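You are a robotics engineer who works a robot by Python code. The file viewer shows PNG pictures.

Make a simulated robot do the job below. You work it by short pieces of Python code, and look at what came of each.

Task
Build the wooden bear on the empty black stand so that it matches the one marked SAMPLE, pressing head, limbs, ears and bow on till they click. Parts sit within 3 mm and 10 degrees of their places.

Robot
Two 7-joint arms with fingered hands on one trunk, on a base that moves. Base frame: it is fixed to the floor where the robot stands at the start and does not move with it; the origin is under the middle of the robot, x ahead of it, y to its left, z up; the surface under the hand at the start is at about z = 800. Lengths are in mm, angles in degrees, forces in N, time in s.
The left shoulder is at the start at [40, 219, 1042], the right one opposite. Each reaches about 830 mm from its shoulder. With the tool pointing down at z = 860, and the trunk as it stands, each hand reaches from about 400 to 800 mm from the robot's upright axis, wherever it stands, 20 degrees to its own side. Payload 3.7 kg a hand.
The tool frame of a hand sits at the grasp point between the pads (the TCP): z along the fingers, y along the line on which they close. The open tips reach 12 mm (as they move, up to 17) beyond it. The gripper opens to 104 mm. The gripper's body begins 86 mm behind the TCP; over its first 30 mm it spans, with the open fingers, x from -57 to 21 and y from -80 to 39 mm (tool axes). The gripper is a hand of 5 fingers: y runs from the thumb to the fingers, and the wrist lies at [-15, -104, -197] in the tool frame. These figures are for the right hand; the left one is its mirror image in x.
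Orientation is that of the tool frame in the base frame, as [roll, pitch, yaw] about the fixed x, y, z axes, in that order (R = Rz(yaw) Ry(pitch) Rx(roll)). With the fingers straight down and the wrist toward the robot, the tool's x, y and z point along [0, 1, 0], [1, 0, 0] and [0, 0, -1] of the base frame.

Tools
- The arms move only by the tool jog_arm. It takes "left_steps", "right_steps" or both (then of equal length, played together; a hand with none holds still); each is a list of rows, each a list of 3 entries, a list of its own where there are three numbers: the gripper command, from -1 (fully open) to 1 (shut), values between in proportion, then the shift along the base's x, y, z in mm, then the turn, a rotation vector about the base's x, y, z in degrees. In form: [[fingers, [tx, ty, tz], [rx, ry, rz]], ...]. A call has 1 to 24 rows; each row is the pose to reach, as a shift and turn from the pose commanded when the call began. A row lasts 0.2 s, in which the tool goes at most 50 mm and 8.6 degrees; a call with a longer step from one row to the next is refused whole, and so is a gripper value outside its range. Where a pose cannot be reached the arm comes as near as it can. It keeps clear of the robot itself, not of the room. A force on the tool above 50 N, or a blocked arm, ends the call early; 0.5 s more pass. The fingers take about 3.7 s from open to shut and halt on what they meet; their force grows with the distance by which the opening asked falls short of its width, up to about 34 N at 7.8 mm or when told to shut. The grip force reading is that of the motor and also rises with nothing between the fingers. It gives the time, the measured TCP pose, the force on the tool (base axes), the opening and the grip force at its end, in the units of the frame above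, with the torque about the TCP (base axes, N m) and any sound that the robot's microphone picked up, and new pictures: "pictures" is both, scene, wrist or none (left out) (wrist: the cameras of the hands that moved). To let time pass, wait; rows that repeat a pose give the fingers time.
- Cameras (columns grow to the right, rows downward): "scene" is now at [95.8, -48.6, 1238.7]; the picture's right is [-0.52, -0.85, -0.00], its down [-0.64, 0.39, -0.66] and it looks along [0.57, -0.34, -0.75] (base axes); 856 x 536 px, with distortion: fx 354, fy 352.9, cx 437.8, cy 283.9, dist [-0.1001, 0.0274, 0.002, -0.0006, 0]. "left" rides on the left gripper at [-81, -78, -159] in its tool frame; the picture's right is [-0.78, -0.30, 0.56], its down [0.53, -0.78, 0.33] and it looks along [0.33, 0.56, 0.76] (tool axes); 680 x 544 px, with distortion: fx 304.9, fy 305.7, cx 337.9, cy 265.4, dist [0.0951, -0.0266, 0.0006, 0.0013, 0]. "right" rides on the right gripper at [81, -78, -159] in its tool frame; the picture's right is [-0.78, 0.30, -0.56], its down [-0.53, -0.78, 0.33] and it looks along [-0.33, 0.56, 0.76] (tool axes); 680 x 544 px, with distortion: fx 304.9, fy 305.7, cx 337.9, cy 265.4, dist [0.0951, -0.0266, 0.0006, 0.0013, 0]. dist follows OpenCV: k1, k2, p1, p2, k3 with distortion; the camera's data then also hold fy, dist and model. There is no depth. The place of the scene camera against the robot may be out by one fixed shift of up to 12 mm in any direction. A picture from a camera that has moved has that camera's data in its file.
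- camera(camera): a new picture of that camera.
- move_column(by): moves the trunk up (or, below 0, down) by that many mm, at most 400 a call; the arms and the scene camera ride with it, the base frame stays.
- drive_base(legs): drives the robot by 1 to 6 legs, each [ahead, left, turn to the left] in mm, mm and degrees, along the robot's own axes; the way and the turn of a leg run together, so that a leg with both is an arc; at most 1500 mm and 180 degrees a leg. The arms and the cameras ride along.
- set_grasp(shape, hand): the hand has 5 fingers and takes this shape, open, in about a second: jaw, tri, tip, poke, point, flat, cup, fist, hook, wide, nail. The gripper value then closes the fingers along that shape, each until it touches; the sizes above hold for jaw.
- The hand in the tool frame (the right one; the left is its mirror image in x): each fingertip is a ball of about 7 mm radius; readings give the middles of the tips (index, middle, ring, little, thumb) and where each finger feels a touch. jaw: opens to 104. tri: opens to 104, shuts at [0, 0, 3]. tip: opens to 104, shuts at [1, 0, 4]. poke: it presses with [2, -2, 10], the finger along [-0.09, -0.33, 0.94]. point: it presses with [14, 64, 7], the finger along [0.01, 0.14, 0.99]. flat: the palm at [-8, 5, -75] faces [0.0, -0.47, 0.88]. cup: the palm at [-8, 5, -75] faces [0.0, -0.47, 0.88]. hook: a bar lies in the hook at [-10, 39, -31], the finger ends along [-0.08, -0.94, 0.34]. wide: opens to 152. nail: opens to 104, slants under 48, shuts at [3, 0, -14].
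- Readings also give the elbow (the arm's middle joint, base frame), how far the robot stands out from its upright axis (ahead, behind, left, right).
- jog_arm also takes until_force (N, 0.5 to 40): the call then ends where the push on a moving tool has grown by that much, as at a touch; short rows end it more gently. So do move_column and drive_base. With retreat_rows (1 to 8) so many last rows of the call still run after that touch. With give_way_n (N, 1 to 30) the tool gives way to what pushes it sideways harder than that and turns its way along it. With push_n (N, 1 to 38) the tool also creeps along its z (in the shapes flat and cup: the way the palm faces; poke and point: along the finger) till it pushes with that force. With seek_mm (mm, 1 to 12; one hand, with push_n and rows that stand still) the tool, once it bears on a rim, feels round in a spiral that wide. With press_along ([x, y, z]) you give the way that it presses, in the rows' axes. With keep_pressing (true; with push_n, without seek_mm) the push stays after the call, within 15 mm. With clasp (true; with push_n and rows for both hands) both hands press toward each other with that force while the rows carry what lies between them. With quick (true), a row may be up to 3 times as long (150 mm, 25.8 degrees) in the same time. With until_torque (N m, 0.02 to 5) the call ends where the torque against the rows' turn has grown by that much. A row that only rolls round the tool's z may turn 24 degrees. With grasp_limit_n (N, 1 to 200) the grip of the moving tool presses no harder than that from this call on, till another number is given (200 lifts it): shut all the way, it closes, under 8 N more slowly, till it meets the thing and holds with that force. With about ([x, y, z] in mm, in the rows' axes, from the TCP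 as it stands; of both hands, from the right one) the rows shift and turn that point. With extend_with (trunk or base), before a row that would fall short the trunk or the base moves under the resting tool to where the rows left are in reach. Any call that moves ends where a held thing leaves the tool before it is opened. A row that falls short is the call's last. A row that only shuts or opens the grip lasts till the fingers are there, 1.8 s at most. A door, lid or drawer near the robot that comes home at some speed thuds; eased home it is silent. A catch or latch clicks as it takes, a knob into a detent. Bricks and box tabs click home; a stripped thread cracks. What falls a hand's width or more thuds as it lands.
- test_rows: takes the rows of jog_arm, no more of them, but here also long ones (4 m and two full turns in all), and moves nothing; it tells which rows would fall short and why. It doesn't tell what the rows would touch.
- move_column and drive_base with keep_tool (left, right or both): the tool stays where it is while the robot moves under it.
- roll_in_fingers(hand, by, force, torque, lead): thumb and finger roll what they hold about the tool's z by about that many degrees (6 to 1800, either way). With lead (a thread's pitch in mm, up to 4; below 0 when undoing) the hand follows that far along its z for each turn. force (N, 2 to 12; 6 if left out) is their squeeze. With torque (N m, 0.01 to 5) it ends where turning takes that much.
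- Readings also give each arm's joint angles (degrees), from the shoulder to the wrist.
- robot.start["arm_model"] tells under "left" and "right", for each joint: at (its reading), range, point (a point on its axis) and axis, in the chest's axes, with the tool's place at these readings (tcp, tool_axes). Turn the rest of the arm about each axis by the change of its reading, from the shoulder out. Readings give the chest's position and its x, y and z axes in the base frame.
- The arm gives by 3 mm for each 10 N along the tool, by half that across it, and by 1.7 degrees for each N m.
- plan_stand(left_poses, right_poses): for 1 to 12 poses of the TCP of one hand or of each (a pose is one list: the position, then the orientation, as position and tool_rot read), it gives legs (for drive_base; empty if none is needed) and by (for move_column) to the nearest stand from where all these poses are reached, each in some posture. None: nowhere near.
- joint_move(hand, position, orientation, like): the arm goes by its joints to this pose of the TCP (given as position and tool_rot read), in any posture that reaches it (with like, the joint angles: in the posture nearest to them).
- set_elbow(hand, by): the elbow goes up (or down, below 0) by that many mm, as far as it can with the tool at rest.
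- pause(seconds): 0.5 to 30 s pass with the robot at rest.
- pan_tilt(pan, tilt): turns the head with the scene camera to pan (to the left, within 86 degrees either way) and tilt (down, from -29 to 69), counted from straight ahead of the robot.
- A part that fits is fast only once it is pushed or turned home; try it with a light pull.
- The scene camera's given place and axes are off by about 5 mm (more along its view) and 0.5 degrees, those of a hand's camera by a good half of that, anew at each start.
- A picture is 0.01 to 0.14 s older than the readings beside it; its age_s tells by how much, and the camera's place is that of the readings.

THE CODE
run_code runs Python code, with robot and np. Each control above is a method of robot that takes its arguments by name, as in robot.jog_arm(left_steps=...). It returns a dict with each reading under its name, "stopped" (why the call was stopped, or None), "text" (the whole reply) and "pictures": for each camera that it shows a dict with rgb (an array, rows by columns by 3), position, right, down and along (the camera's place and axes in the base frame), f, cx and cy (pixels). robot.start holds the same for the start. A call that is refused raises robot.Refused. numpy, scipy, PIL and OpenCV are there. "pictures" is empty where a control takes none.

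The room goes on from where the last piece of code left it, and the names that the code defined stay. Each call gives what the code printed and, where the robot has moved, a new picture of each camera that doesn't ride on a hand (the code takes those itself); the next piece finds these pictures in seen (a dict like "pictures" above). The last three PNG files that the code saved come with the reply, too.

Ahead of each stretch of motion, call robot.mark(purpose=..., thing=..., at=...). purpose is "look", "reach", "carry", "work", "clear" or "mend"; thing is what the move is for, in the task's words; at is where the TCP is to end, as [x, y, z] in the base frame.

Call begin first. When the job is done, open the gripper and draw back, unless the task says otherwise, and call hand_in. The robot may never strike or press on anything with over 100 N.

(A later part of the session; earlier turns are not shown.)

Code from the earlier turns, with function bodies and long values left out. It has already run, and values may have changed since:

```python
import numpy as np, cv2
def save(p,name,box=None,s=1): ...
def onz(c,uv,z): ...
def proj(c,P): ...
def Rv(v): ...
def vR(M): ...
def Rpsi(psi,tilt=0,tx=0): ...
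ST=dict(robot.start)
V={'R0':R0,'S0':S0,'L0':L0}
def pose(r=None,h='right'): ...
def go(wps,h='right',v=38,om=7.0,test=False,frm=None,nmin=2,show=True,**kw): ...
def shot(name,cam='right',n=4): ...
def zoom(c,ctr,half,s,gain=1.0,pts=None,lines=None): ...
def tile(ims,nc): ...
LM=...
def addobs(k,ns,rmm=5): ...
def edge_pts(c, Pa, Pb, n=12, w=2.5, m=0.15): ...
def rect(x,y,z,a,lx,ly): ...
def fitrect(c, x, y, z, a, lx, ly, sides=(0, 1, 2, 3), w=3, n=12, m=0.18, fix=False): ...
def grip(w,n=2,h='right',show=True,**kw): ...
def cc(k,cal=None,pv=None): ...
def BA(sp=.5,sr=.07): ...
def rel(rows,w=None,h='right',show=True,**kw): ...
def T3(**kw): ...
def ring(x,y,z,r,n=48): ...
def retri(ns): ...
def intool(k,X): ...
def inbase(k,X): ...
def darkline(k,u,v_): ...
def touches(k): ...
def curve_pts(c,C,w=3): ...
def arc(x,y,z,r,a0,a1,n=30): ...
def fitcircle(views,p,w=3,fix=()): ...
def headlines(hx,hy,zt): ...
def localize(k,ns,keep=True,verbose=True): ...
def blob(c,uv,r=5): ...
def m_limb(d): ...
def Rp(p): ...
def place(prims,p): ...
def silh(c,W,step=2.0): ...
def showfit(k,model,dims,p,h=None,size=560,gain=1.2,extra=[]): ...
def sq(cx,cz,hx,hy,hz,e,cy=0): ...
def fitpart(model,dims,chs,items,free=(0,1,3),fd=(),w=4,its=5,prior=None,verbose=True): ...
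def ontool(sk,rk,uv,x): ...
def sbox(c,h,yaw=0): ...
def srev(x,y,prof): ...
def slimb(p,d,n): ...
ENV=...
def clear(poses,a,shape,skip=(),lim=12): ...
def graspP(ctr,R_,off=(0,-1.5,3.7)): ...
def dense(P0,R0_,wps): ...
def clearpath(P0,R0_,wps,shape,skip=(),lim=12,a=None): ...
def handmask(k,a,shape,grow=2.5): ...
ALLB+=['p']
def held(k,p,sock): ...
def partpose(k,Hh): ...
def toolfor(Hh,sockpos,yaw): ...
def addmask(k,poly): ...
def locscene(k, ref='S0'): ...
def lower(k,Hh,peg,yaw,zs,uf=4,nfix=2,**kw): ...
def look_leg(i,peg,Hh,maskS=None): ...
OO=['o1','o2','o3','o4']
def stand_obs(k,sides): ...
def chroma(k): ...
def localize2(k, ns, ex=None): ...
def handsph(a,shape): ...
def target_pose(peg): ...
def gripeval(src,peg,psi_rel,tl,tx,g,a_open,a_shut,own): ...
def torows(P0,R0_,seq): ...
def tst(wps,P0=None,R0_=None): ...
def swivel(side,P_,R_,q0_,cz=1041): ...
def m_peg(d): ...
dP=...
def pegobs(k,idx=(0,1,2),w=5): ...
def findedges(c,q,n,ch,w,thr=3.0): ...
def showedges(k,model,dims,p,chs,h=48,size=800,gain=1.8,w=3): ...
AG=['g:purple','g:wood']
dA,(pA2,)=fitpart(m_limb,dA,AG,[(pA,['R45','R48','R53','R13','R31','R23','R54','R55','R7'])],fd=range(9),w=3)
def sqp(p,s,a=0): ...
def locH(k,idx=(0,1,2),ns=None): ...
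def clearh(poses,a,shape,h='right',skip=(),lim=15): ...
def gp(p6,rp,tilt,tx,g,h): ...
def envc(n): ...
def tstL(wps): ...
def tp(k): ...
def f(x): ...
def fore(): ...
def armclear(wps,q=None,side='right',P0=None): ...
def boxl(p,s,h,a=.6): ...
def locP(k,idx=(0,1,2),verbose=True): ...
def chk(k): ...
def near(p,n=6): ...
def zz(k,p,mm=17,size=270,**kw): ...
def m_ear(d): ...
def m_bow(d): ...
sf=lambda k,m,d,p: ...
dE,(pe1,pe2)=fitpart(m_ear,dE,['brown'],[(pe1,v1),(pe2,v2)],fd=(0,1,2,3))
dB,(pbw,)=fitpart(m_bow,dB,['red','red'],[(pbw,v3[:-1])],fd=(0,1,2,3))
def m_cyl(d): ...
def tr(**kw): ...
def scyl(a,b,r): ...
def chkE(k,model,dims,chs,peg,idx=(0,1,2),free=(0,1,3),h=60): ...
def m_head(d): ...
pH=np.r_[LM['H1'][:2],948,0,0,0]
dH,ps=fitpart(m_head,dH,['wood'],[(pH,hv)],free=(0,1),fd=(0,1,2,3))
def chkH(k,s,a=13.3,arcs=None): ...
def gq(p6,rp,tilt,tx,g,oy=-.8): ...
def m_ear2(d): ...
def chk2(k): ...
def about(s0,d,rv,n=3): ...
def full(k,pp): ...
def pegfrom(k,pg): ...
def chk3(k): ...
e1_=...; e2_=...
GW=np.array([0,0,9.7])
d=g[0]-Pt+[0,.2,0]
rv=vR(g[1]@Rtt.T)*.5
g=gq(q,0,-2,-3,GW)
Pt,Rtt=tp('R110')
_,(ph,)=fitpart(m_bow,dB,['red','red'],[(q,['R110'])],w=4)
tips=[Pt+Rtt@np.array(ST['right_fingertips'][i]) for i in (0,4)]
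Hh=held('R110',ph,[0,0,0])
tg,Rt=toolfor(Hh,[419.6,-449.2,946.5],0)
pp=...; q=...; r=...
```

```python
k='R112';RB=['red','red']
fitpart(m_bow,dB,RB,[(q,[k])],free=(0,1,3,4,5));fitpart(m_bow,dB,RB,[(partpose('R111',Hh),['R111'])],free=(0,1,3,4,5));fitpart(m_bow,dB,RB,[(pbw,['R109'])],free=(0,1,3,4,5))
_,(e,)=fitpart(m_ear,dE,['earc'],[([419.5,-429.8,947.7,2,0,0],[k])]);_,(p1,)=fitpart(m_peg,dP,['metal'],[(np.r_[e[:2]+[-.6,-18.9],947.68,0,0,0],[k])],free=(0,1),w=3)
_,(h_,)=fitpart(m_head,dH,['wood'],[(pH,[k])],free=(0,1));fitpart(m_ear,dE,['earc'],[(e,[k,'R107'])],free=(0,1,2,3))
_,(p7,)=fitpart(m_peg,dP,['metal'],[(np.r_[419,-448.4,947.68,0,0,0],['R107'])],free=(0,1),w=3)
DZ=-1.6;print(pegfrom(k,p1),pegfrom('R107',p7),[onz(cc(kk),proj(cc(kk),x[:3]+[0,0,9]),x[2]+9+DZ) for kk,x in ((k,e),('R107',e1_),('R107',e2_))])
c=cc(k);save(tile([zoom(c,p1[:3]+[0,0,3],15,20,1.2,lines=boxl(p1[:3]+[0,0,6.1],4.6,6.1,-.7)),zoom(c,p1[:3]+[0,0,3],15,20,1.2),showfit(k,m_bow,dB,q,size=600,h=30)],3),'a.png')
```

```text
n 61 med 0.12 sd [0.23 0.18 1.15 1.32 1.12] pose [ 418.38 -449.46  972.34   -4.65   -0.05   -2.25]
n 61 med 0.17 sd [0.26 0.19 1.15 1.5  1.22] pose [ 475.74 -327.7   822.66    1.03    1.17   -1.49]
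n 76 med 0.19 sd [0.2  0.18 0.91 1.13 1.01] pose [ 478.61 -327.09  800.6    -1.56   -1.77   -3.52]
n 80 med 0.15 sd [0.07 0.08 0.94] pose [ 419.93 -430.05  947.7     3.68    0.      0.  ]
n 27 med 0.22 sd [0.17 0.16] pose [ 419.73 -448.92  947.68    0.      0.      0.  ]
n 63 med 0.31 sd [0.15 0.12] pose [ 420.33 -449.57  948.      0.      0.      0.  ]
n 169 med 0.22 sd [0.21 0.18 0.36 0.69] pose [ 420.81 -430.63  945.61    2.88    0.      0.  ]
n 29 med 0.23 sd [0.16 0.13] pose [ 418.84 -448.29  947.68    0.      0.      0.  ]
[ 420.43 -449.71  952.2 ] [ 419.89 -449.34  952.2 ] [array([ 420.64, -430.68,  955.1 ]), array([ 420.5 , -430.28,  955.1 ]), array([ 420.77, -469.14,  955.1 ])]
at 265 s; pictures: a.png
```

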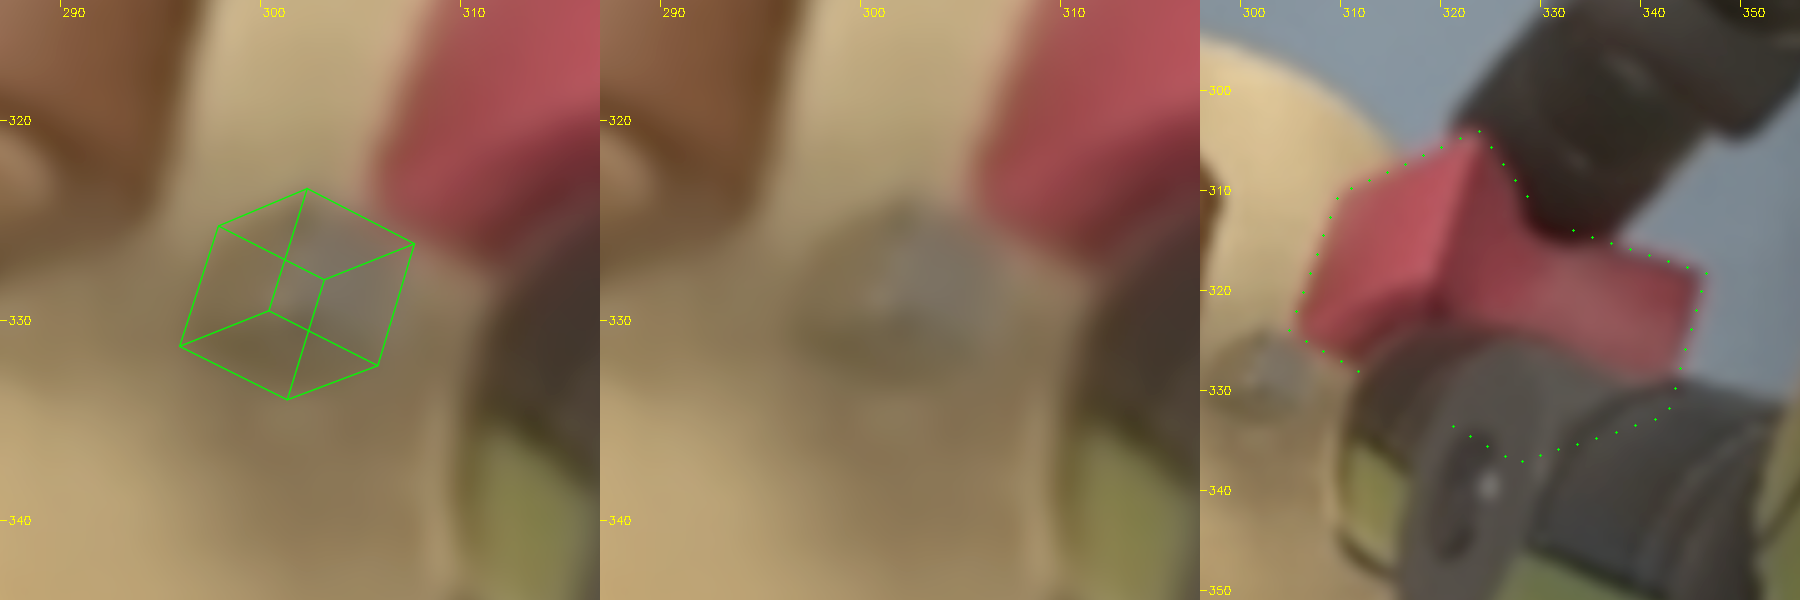

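```python
Hh=held(k,q,[0,0,0]);DZ=-1.7;pg=np.array([420.45,-449.9,952.1])
robot.mark(purpose='work',thing='bow',at=toolfor(Hh,[420.45,-449.9,946],0)[0].round().tolist())
def chk4(k):
    localize(k,ALLB,verbose=False);handmask(k,10,'tip',grow=0)
    _,(e_,)=fitpart(m_ear,dE,['earc'],[(e,[k])],free=(0,1));c=cc(k);ec=onz(c,proj(c,e_[:3]+[0,0,9]),e_[2]+9+DZ);pg=np.r_[ec[:2]+[-.23,-19.18],952.1]
    pp=partpose(k,Hh);_,(q,)=fitpart(m_bow,dB,RB,[(pp,[k])],w=3);print('peg',pg,'pred',pp,'off',pp[:3]-pg,q[:3]-pg)
    s='S'+k[1:];shot(s,'scene',8);locscene(s)
    save(tile([showfit(k,m_ear,dE,e_,size=600,h=40),showfit(k,m_bow,dB,pp,size=600,h=30),zoom(cc(s),[552,170],20,15,1.4)],3),'a.png');return q,pg
r=lower(k,Hh,pg,0,[971,969,967,965],uf=3,nfix=3)
shot('R113',n=8);q,pg=chk4('R113')
```

```text
shift [ 1.98 -0.74] turn [0.09 0.32 3.39]
t: 265.8
right_position: [423.0, -450.0, 978.1]
right_tool_rot: [177.2, 2.0, 89.3]
right_wrist_force: [-0.6, -1.1, -0.2]
right_wrist_torque: [-0.01, 0.02, 0.0]
right_finger_gap: 4.7
right_gripper_force: 10.3
right_shape: tip
right_fingertips: [[1.6, 8.8, 4.1], [-8.6, -2.3, -57.8], [-24.6, -5.2, -65.9], [-37.2, -6.5, -70.2], [1.2, -12.4, 2.6]]
right_touch: [[1.6, 4.3, 3.5], -, -, -, [0.8, -7.0, 2.9]]
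right_joint angles: [132.8, 90.8, -106.5, 110.7, 83.1, -78.1, 20.1]
right_elbow: [53.8, -536.5, 1045.7]
right joints allow a turn about the tool's z of: [150.0, -130.0]
stands out: [461.0, 408.0, 425.0, 599.0]
chest position: [1.0, -2.4, 1040.9]
--
n 83 med 0.12 sd [0.07 0.08] pose [ 419.92 -429.58  947.7     3.68    0.      0.  ]
n 60 med 0.19 sd [0.1  0.11 0.76] pose [ 421.07 -448.95  963.87   -0.05   -0.17   -0.08]
peg [ 420.5  -449.41  952.1 ] pred [ 421.16 -448.93  963.87   -0.03   -0.17   -0.08] off [ 0.66  0.48 11.77] [ 0.57  0.46 11.77]
at 266 s; pictures: scene, a.png
```

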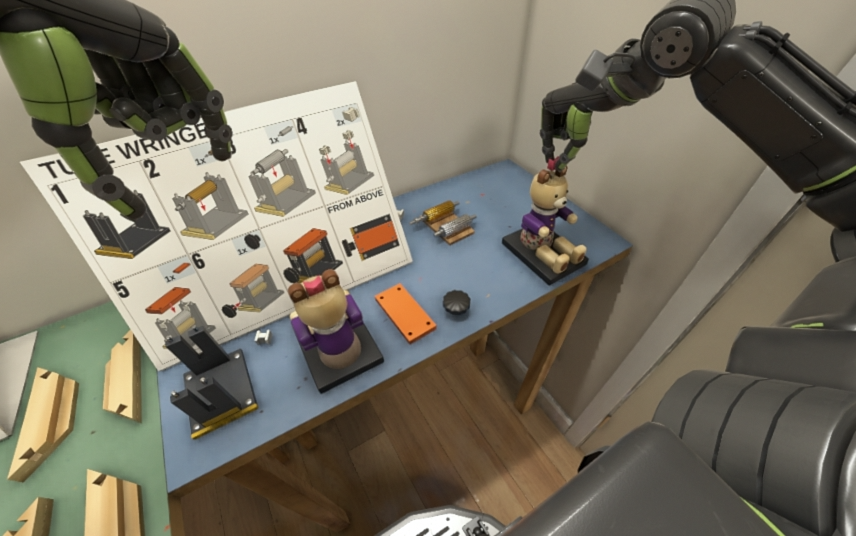

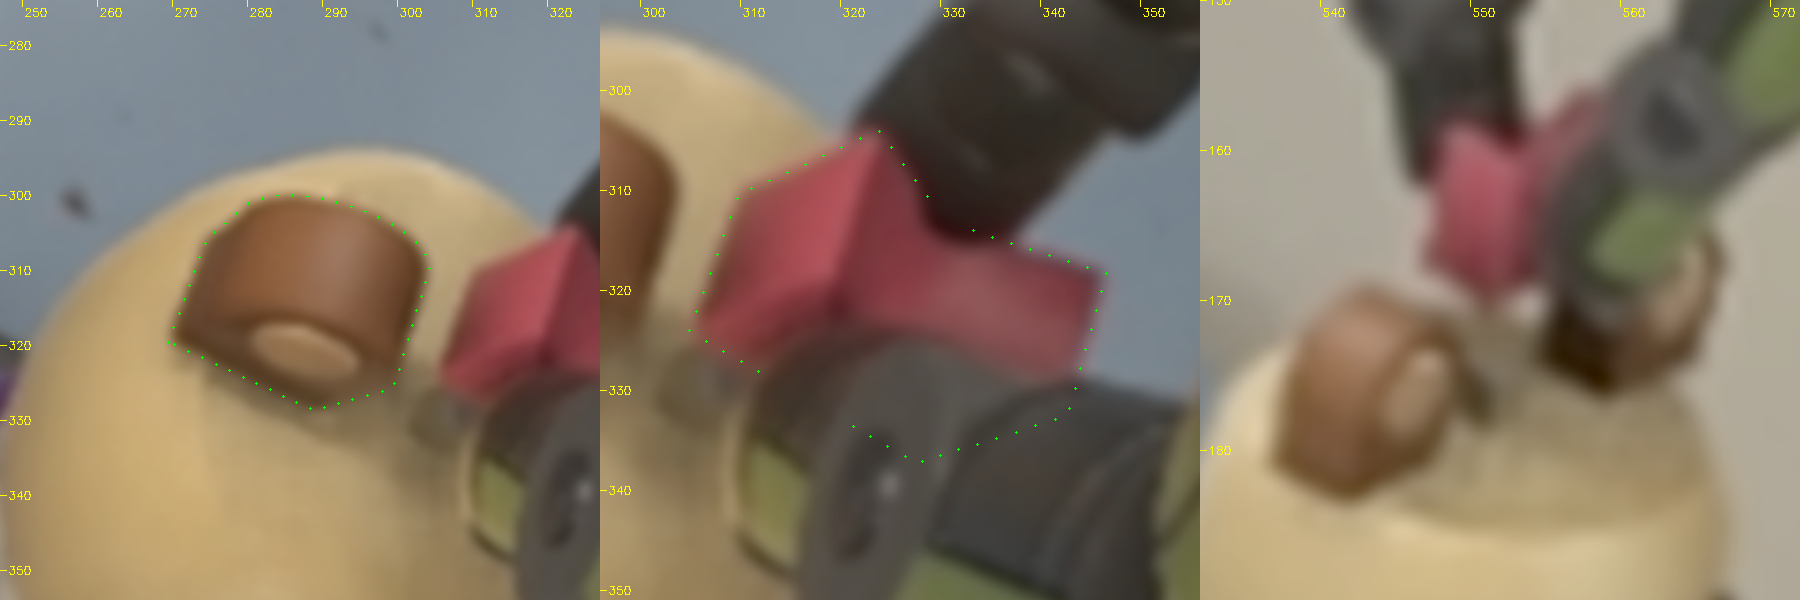

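```python
dx,dy=-.55,-.5
r=rel([[dx,dy,z] for z in (-1.5,-3.5,-5.5,-7.5,-9,-10)],until_force=2.6,show=False);print(r['right_position'],r['right_wrist_force'])
shot('R114',n=8);q,pg=chk4('R114')
```

```text
[421.5, -448.9, 967.5] [0.6, 0.5, 0.9]
n 71 med 0.12 sd [0.07 0.1 ] pose [ 419.79 -429.48  947.7     3.68    0.      0.  ]
n 51 med 0.17 sd [0.1  0.12 0.74] pose [ 420.22 -448.94  953.65    1.05   -0.21   -0.06]
peg [ 420.43 -449.35  952.1 ] pred [ 420.33 -448.76  953.65    0.01   -0.21   -0.06] off [-0.11  0.59  1.55] [-0.22  0.41  1.55]
at 267 s; pictures: scene, a.png
```

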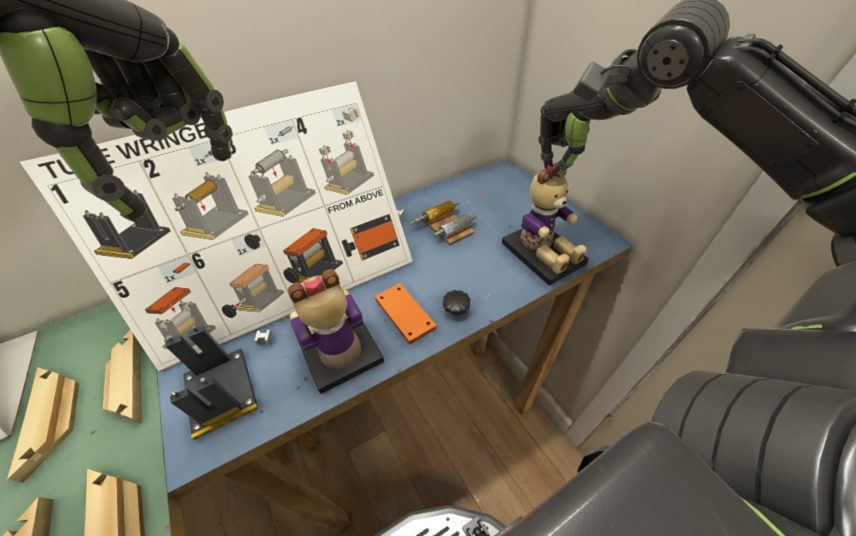

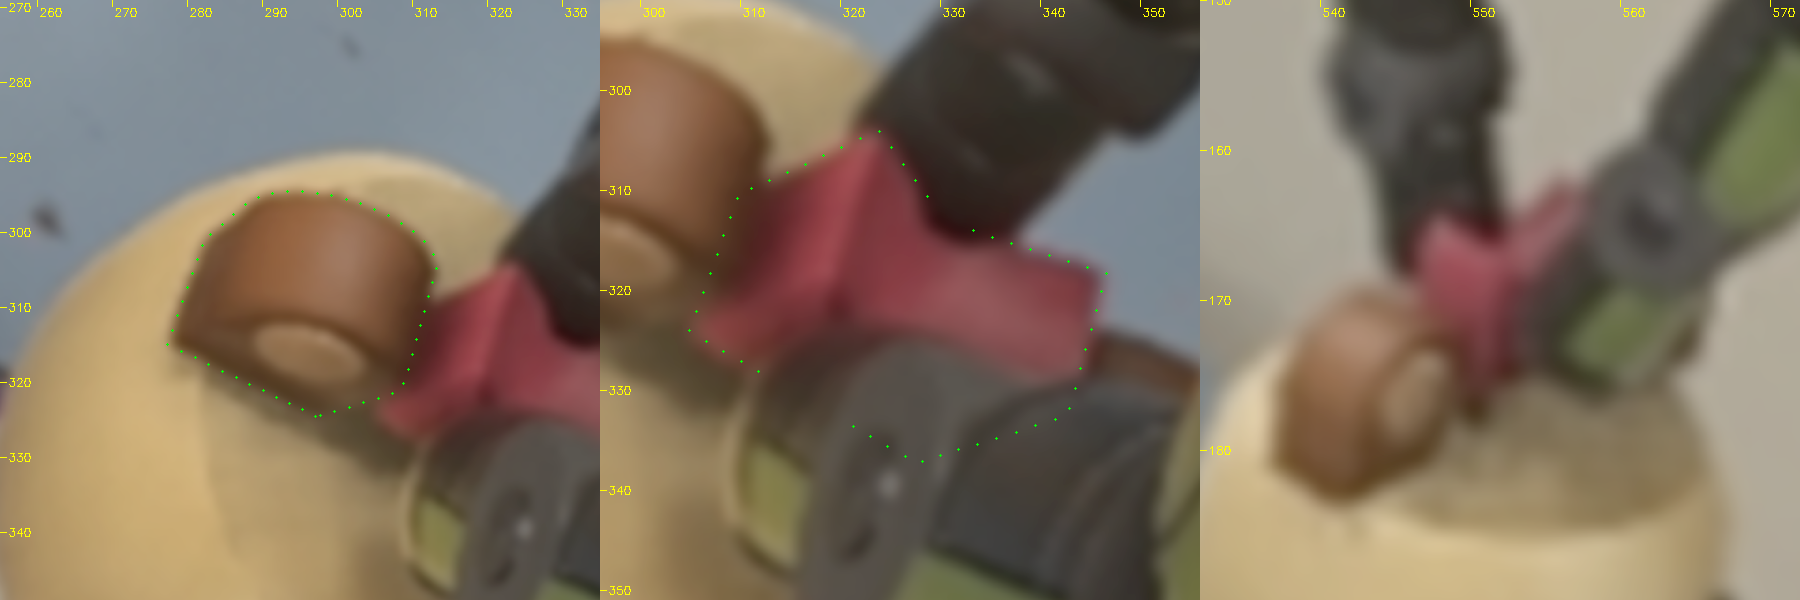

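```python
dx,dy=.15,-.7
r=rel([[dx,dy,z] for z in (0,-.5,-1.3,-2.2,-3.2,-4.3,-5.4)],until_force=2.6)
shot('R115',n=8);q,pg=chk4('R115')
```

```text
t: 269.1
right_position: [421.3, -449.9, 962.2]
right_tool_rot: [177.2, 2.0, 89.3]
right_wrist_force: [-0.3, 0.4, -0.4]
right_wrist_torque: [0.0, 0.02, -0.01]
right_finger_gap: 4.6
right_gripper_force: 10.1
right_shape: tip
right_fingertips: [[1.4, 8.9, 4.0], [-8.6, -2.3, -57.8], [-24.6, -5.2, -65.9], [-37.2, -6.5, -70.2], [1.2, -12.4, 2.6]]
right_touch: [[1.1, 3.7, 3.9], -, -, -, [0.0, -7.2, 3.1]]
right_joint angles: [131.0, 92.1, -107.2, 111.9, 81.9, -75.9, 20.3]
right_elbow: [48.9, -536.5, 1043.5]
right joints allow a turn about the tool's z of: [160.0, -140.0]
stands out: [461.0, 408.0, 425.0, 599.0]
chest position: [1.0, -2.4, 1040.9]
--
n 72 med 0.12 sd [0.07 0.09] pose [ 419.5  -429.45  947.7     3.68    0.      0.  ]
n 47 med 0.23 sd [0.11 0.14 0.85] pose [ 420.71 -450.03  947.92    0.62   -0.2    -0.08]
peg [ 420.17 -449.33  952.1 ] pred [ 420.7  -449.85  947.92   -0.     -0.2    -0.08] off [ 0.53 -0.51 -4.18] [ 0.54 -0.7  -4.18]
at 269 s; pictures: scene, a.png
```

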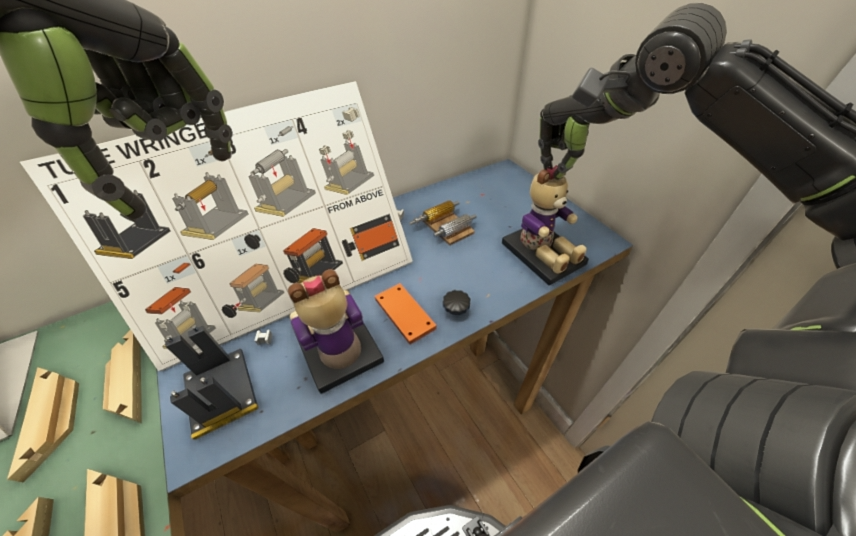

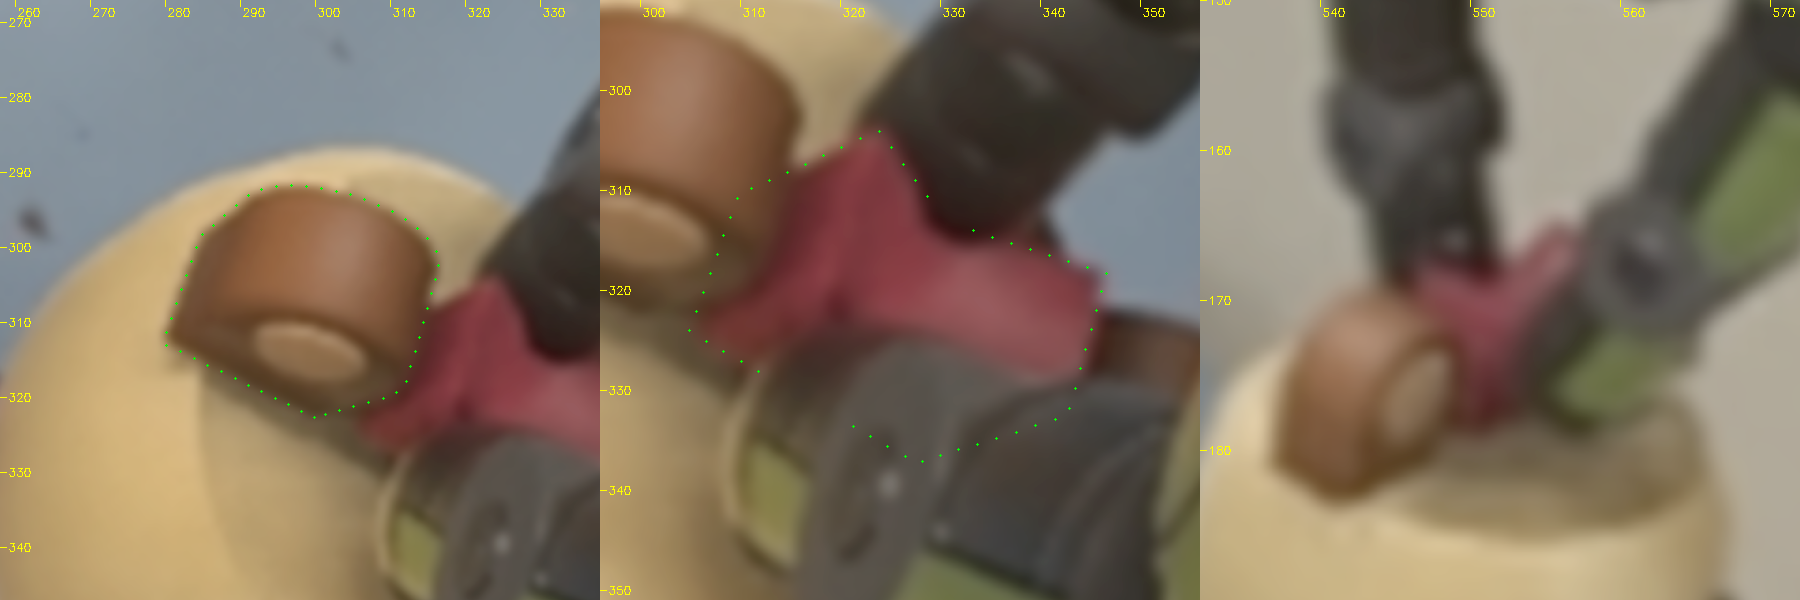

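```python
r=rel([[-.1,.1,z] for z in (-1,-2,-3,-4,-5,-6,-6.8,-6.8)],until_force=7)
shot('R116',n=6);q,pg=chk4('R116')
```

```text
t: 271.3
right_position: [421.0, -450.4, 959.3]
right_tool_rot: [176.8, 2.0, 89.3]
right_wrist_force: [-0.5, -0.9, 2.9]
right_wrist_torque: [0.04, 0.0, 0.0]
right_finger_gap: 4.6
right_gripper_force: 10.2
right_shape: tip
right_fingertips: [[1.4, 8.9, 4.0], [-8.6, -2.3, -57.8], [-24.6, -5.2, -65.9], [-37.2, -6.5, -70.2], [1.2, -12.4, 2.6]]
right_touch: [[1.6, 3.9, 4.1], -, -, -, [0.7, -6.9, 3.2]]
right_joint angles: [130.4, 92.5, -107.1, 112.3, 81.4, -75.1, 20.5]
right_elbow: [48.7, -539.6, 1040.1]
right joints allow a turn about the tool's z of: [160.0, -150.0]
stands out: [460.0, 408.0, 425.0, 599.0]
chest position: [0.6, -2.2, 1040.9]
heard: snap
stopped in row 8 (right hand): the force on the tool changed by as much as was asked; the commanded pose now lies on the row's line, as far along as the tool got
--
STOPPED stopped in row 8 (right hand): the force on the tool changed by as much as was asked; the commanded pose now lies on the row's line, as far along as the tool got
n 71 med 0.16 sd [0.07 0.09] pose [ 419.61 -428.87  947.7     3.68    0.      0.  ]
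n 45 med 0.19 sd [0.1  0.14 0.79] pose [ 421.33 -449.74  945.6     1.96   -0.55   -0.08]
peg [ 420.31 -448.77  952.1 ] pred [ 420.93 -449.26  945.6     0.05   -0.55   -0.08] off [ 0.63 -0.49 -6.5 ] [ 1.02 -0.97 -6.5 ]
at 271 s; pictures: scene, a.png
```

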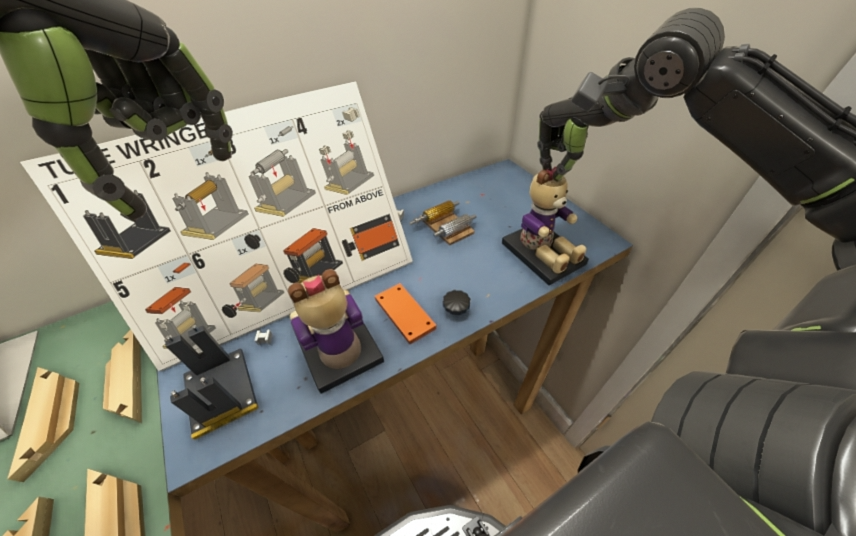

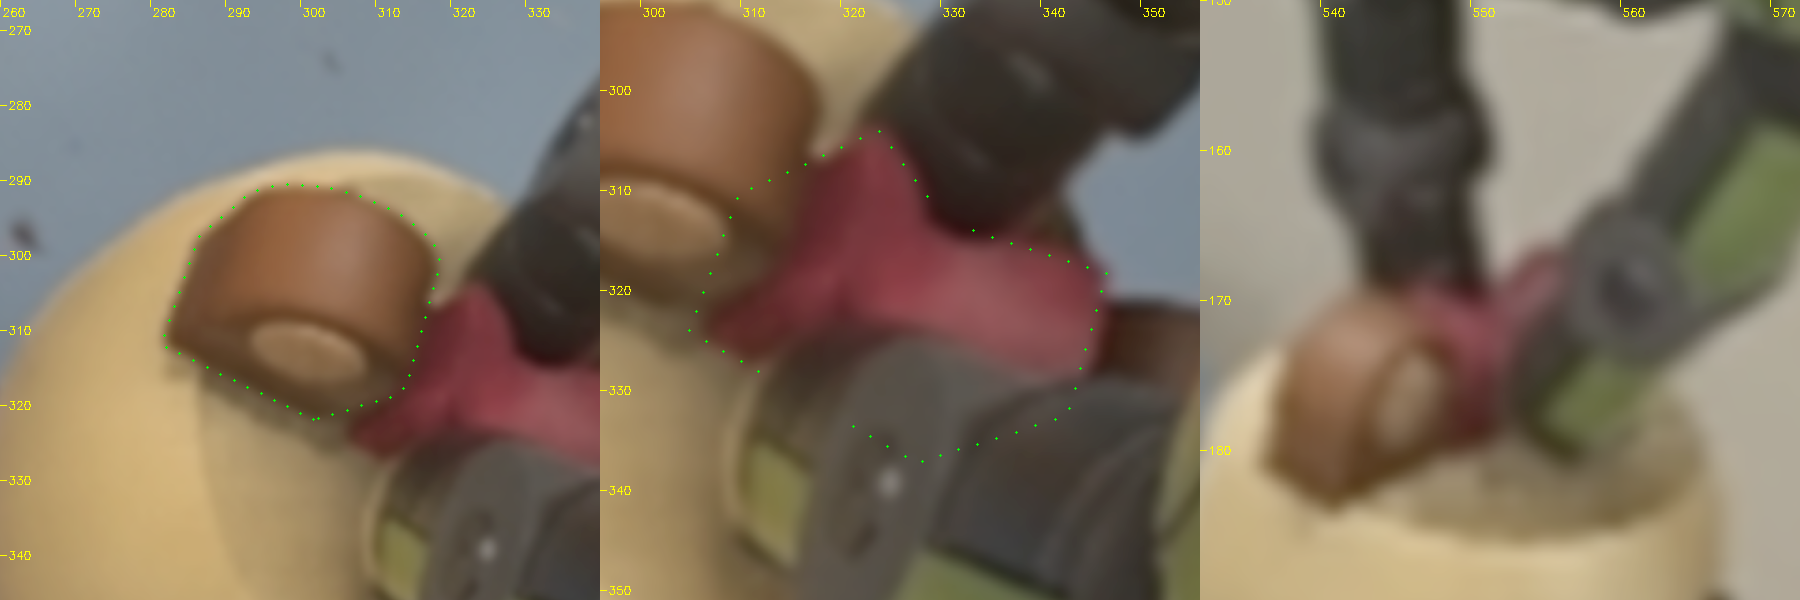

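```python
r=rel([[0,0,1.3],[0,0,2.4],[0,0,3.3],[0,0,3.3],[0,0,3.3]],show=False);fz=r['right_mean force'][2];print(r['right_position'],r['right_mean force'],r.get('heard'))
if fz>-1.3:
    r=rel([[0,0,.7],[0,0,1.3],[0,0,1.3],[0,0,1.3]],show=False);fz=r['right_mean force'][2];print(r['right_position'],r['right_mean force'],r.get('heard'))
shot('R117',n=4);q,pg=chk4('R117')
if fz<-1.3:
    robot.mark(purpose='clear',thing='bow',at=(pose()[0]+[0,0,30]).round().tolist())
    dz=fz*.6-1.8;r=rel([[0,-.2,dz/2],[0,-.4,dz],[0,-.4,dz,0,0,0,20],[0,-.4,dz,0,0,0,20]])
    shot('R118',n=6);localize('R118',ALLB);handmask('R118',17,'tip',grow=0);save(tile([zoom(cc('R118'),[315,315],68,4),V['R118']['rgb']],2),'a.png')
```

```text
[421.6, -450.4, 960.3] [-0.17, 0.11, -2.79] None
n 71 med 0.15 sd [0.07 0.09] pose [ 419.3  -429.08  947.7     3.68    0.      0.  ]
n 47 med 0.22 sd [0.11 0.14 0.84] pose [ 420.51 -449.36  946.45    0.96   -0.39    0.03]
peg [ 419.99 -448.97  952.1 ] pred [ 420.7  -449.48  946.45    0.02   -0.39    0.03] off [ 0.72 -0.51 -5.65] [ 0.52 -0.39 -5.65]
t: 274.3
right_position: [421.3, -450.6, 958.2]
right_tool_rot: [176.9, 1.9, 89.3]
right_wrist_force: [0.3, 0.1, -0.2]
right_mean force: [0.36, 0.08, 0.26]
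right_wrist_torque: [0.0, 0.0, -0.01]
right_finger_gap: 22.3
right_gripper_force: 0.0
right_shape: tip
right_fingertips: [[0.1, 17.3, 4.0], [-9.2, -3.8, -48.1], [-25.5, -6.6, -56.6], [-36.6, -7.3, -63.6], [0.1, -18.1, 2.8]]
right_joint angles: [130.2, 92.6, -107.0, 112.4, 81.4, -75.1, 20.4]
right_elbow: [46.1, -536.5, 1039.5]
right joints allow a turn about the tool's z of: [160.0, -150.0]
stands out: [464.0, 408.0, 425.0, 599.0]
chest position: [0.9, -2.4, 1040.9]
--
R118 pv [ 1.07  0.64  0.01  0.03 -0.04 -0.01] {'a': [-0.0, -0.0], 'c': [-0.0, 0.0], 'd': [-0.0, 0.0], 'h': [0.1, -0.0], 'j': [-0.1, -0.1], 'k': [0.4, 0.2], 'l': [-0.1, -0.1], 'p': [-0.2, -0.2]}
at 274 s; pictures: scene, a.png
```

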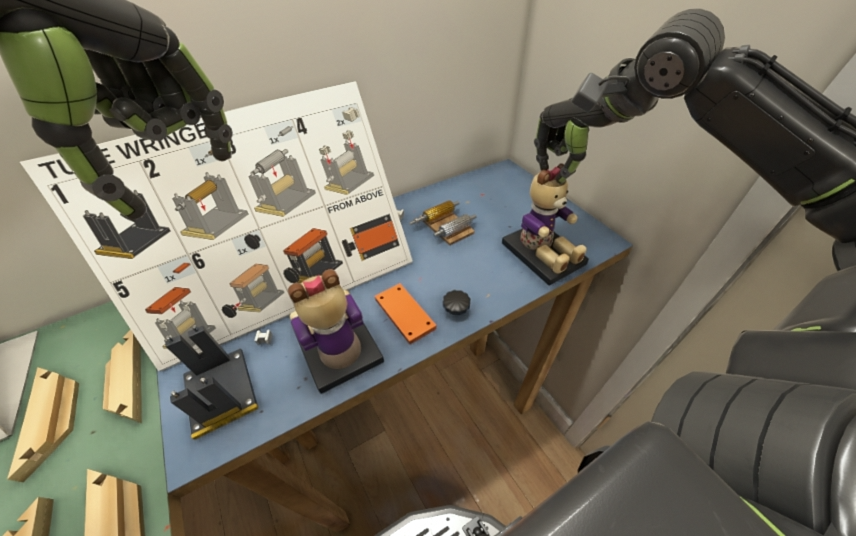

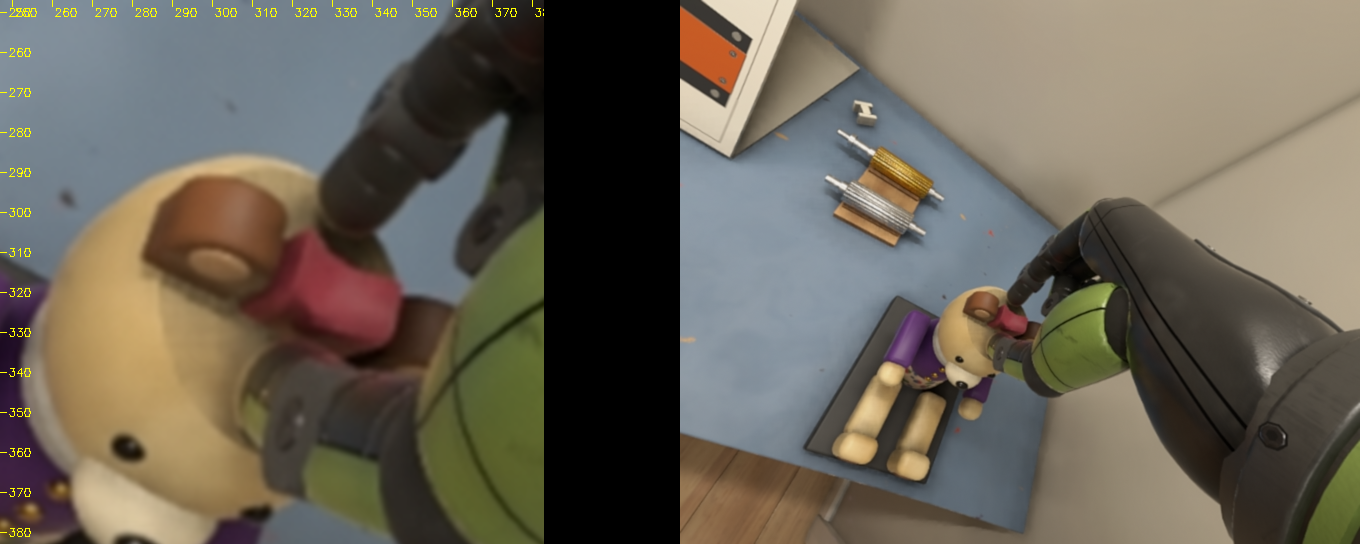

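```python
P,Rm=pose();robot.mark(purpose='clear',thing='bear',at=[335,-490,1030])
w9=[(P+[0,0,32],Rm,22),(P+[-25,-10,62],Rm,60),(np.array([335,-490,1030]),Rpsi(-5,0,-8),104)]
print(clearpath(*w9[0][:2],w9[1:],'tip',a=40,lim=40));go(w9,v=10,test=True)
r=go(w9,v=10)
shot('R119',n=8);localize('R119',ALLB+OO);shot('S119','scene',10);locscene('S119');shot('L119','left',8);localize('L119',ALLB+OO)
save(tile([zoom(cc('R119'),[400,-449,880],90,4.4,1.1),zoom(cc('S119'),[400,-449,880],66,6,1.2)],2),'a.png');save(tile([V['R119']['rgb'],V['L119']['rgb']],2),'b.png')
```

```text
{'bear': ('thumb', 37.2, [419.0, -451.0, 994.0]), 'earL': ('thumb', 37.0, [419.0, -451.0, 994.0]), 'earR': ('thumb', 35.7, [419.0, -451.0, 994.0])}
16 rows; every row is in reach
right fingertips at the last pose, as now bent (base frame): [[353.0, -492.0, 1028.0], [324.0, -498.0, 1077.0], [319.0, -514.0, 1085.0], [316.0, -525.0, 1092.0], [318.0, -489.0, 1024.0]]
t: 278.4
right_position: [336.6, -492.1, 1030.9]
right_tool_rot: [171.8, 0.0, 85.1]
right_wrist_force: [0.2, -0.9, -0.4]
right_wrist_torque: [0.0, -0.01, -0.01]
right_finger_gap: 96.8
right_gripper_force: 0.0
right_shape: tip
right_fingertips: [[0.1, 57.1, 2.2], [-9.9, -3.9, -47.2], [-24.1, -7.1, -54.9], [-35.8, -9.0, -62.1], [-0.2, -59.8, 2.2]]
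right_joint angles: [142.2, 103.6, -94.7, 115.1, 85.9, -93.5, 14.7]
right_elbow: [8.3, -532.1, 997.4]
right joints allow a turn about the tool's z of: [50.0, -100.0]
stands out: [453.0, 408.0, 426.0, 590.0]
chest position: [0.5, -1.0, 1040.8]
--
R119 pv [ 0.28  0.14 -1.04  0.02  0.01 -0.02] {'a': [-0.2, 0.0], 'c': [-0.1, -0.0], 'e': [0.3, -0.0], 'h': [0.1, 0.0], 'j': [-0.1, -0.0], 'k': [0.3, 0.2], 'm': [-0.1, 0.2], 'n': [-0.4, -0.2], 'p': [-0.1, -0.1]}
L119 pv [-0.36 -0.09 -0.5   0.03  0.06  0.01] {'a': [0.1, 0.2], 'c': [0.2, 0.4], 'd': [-0.0, 0.0], 'e': [-0.2, -0.4], 'f': [-0.0, -0.2], 'j': [-0.0, -0.1], 'k': [-0.1, 0.1], 'l': [0.1, 0.1], 'o1': [0.3, 0.0], 'o2': [0.1, 0.2], 'o3': [-0.1, -0.0], 'o4': [-0.0, -0.1]}
at 286 s; pictures: scene, a.png, b.png
```

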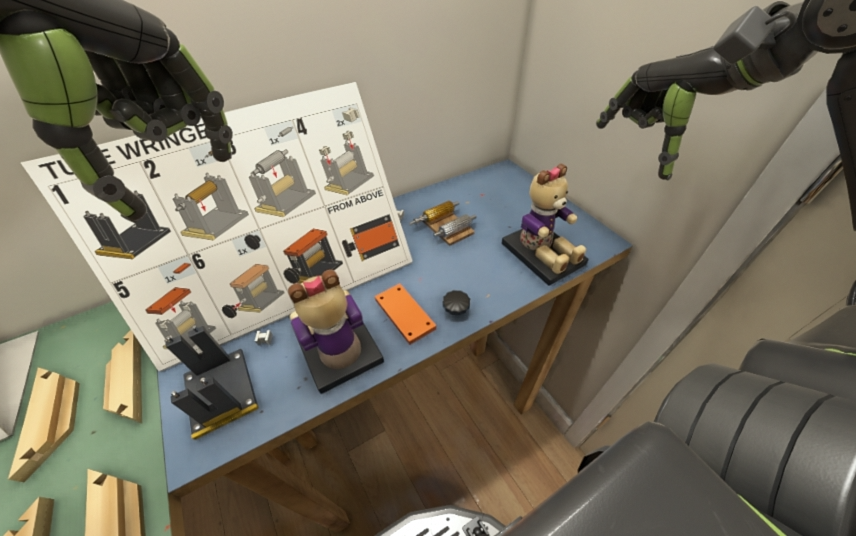

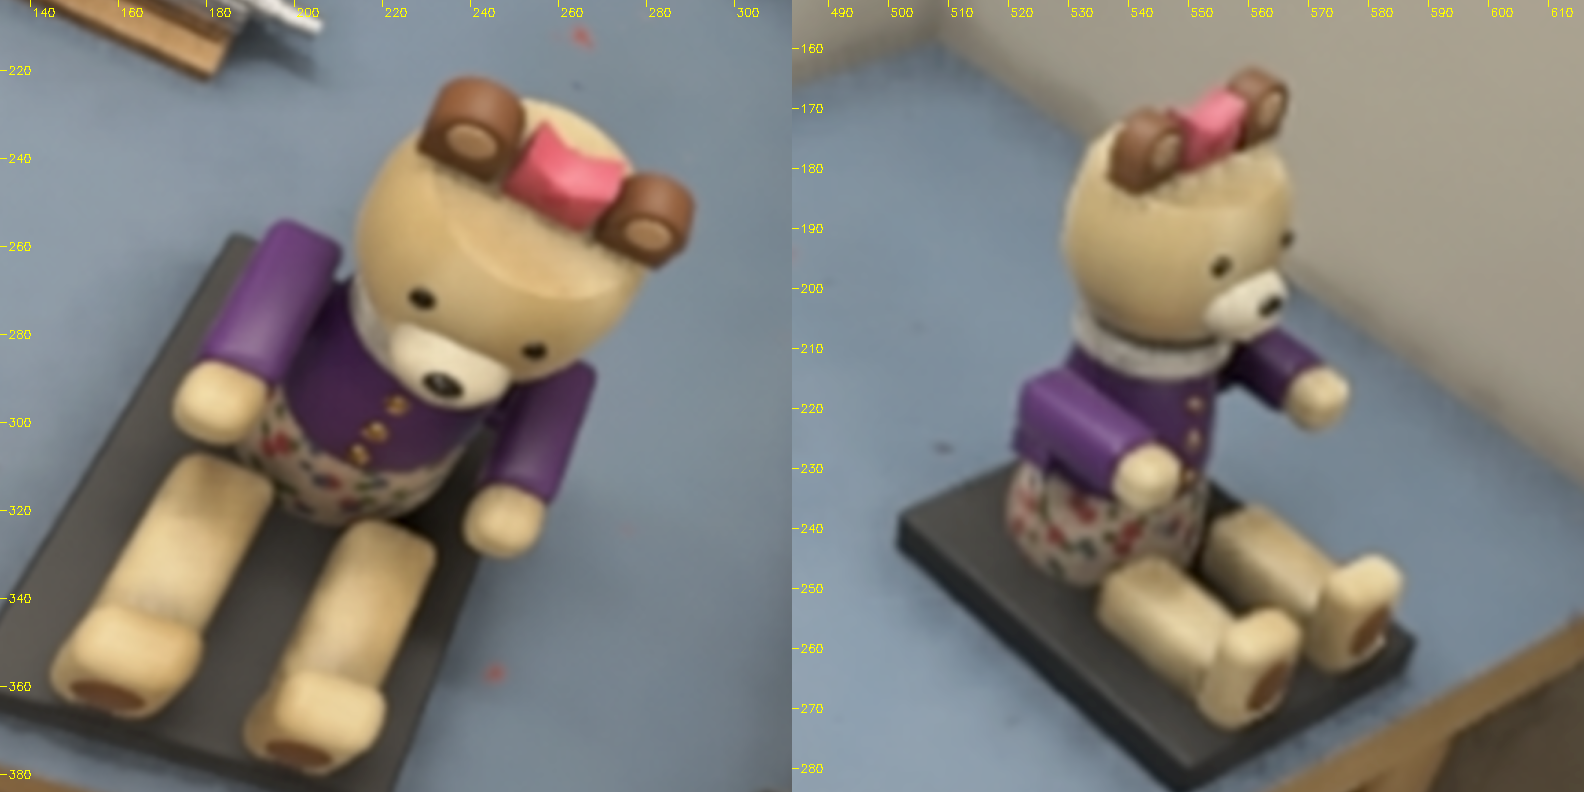

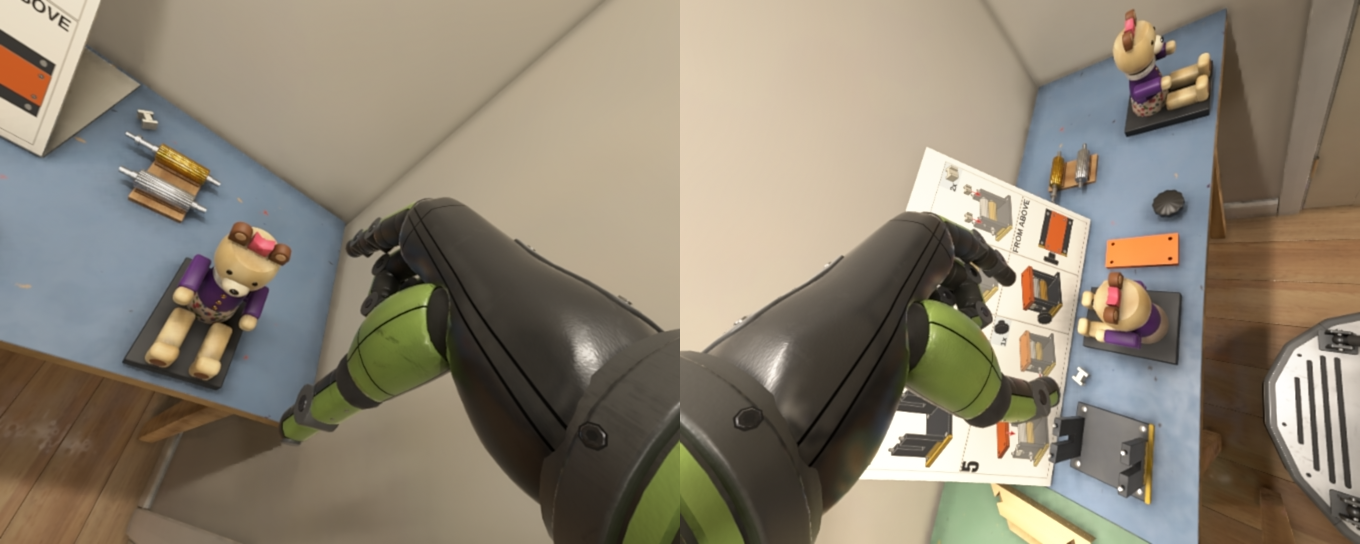

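```python
localize('L66',ALLB+OO,verbose=False);LG=['g:wood','g:wood']
def survey(ctr,yaw,vs,name):
    R_=Rv([0,0,yaw]);out={};ims=[]
    parts=[('head',m_head,dH,['wood'],[0,0,946.5],(0,1,2)),('ear+',m_ear,dE,['earc'],[0,19.4,946.5],(0,1,2,3)),('ear-',m_ear,dE,['earc'],[0,-19.4,946.5],(0,1,2,3)),('bow',m_bow,dB,RB,[0,0,946.5],(0,1,2,3)),
           ('arm+',m_limb,dA,AG,[12,33.6,868.3],(0,1,2,3)),('arm-',m_limb,dA,AG,[12,-33.6,868.3],(0,1,2,3))]
    for n,m_,d_,ch_,o,fr in parts:
        p_=np.r_[np.r_[ctr,0]+R_@np.array(o),yaw,0,0];_,(q_,)=fitpart(m_,d_,ch_,[(p_,vs)],free=fr,w=3,verbose=False)
        out[n]=q_;print(name,n,((q_[:3]-np.r_[ctr,0])@R_).round(1),round(q_[3]-yaw,1))
    for k in vs:
        c=cc(k);u=proj(c,np.array([np.r_[ctr,815],np.r_[ctr,968]]));h=int(max(45,np.abs(u[0]-u[1]).max()*.75));m=u.mean(0);s=300/h;im=zoom(c,m,h,s,1.2);x0,y0=int(round(m[0]-h)),int(round(m[1]-h))
        for n,m_,d_,ch_,o,fr in parts:
            for a,b,t,qq,nn in silh(c,place(m_(d_),np.r_[np.r_[ctr,0]+R_@np.array(o),yaw,0,0])):
                for x in qq: cv2.circle(im,tuple(np.round((x-[x0,y0])*s).astype(int).tolist()),1,(0,255,0),-1)
        ims.append(cv2.resize(im,(600,600)))
    return out,ims
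print(stand_obs('R119',(1,2,3)))
o1,i1=survey([420.4,-449.4],180.3,['R119','S119','L119'],'built');o2,i2=survey([389.8,-58.8],0,['R73','S119','L119'],'sample')
save(tile(i1+i2,3),'a.png');save(tile([V['S0']['rgb'],V['S119']['rgb']],2),'b.png')
```

```text
(array([ 396.21, -449.3 ,    0.57,  126.5 ,   95.  ]), 0.18)
built head [  0.5   0.  946.7] 0.0
built ear+ [ -0.3  19.4 946.1] 4.6
built ear- [  1.5 -20.2 947.3] 3.2
built bow [  0.4  -0.1 947. ] -1.1
built arm+ [ 12.6  33.7 868.2] -0.3
built arm- [ 12.3 -32.9 868.3] 0.6
sample head [  0.2   0.8 947.3] 0.0
sample ear+ [  0.9  20.7 945.6] -0.7
sample ear- [  0.2 -18.6 946.3] 4.8
sample bow [  0.5   0.7 946.7] 1.3
sample arm+ [ 13.4  34.3 868.2] -0.9
sample arm- [ 12.1 -32.9 868.3] -1.0
at 286 s; pictures: a.png, b.png
```

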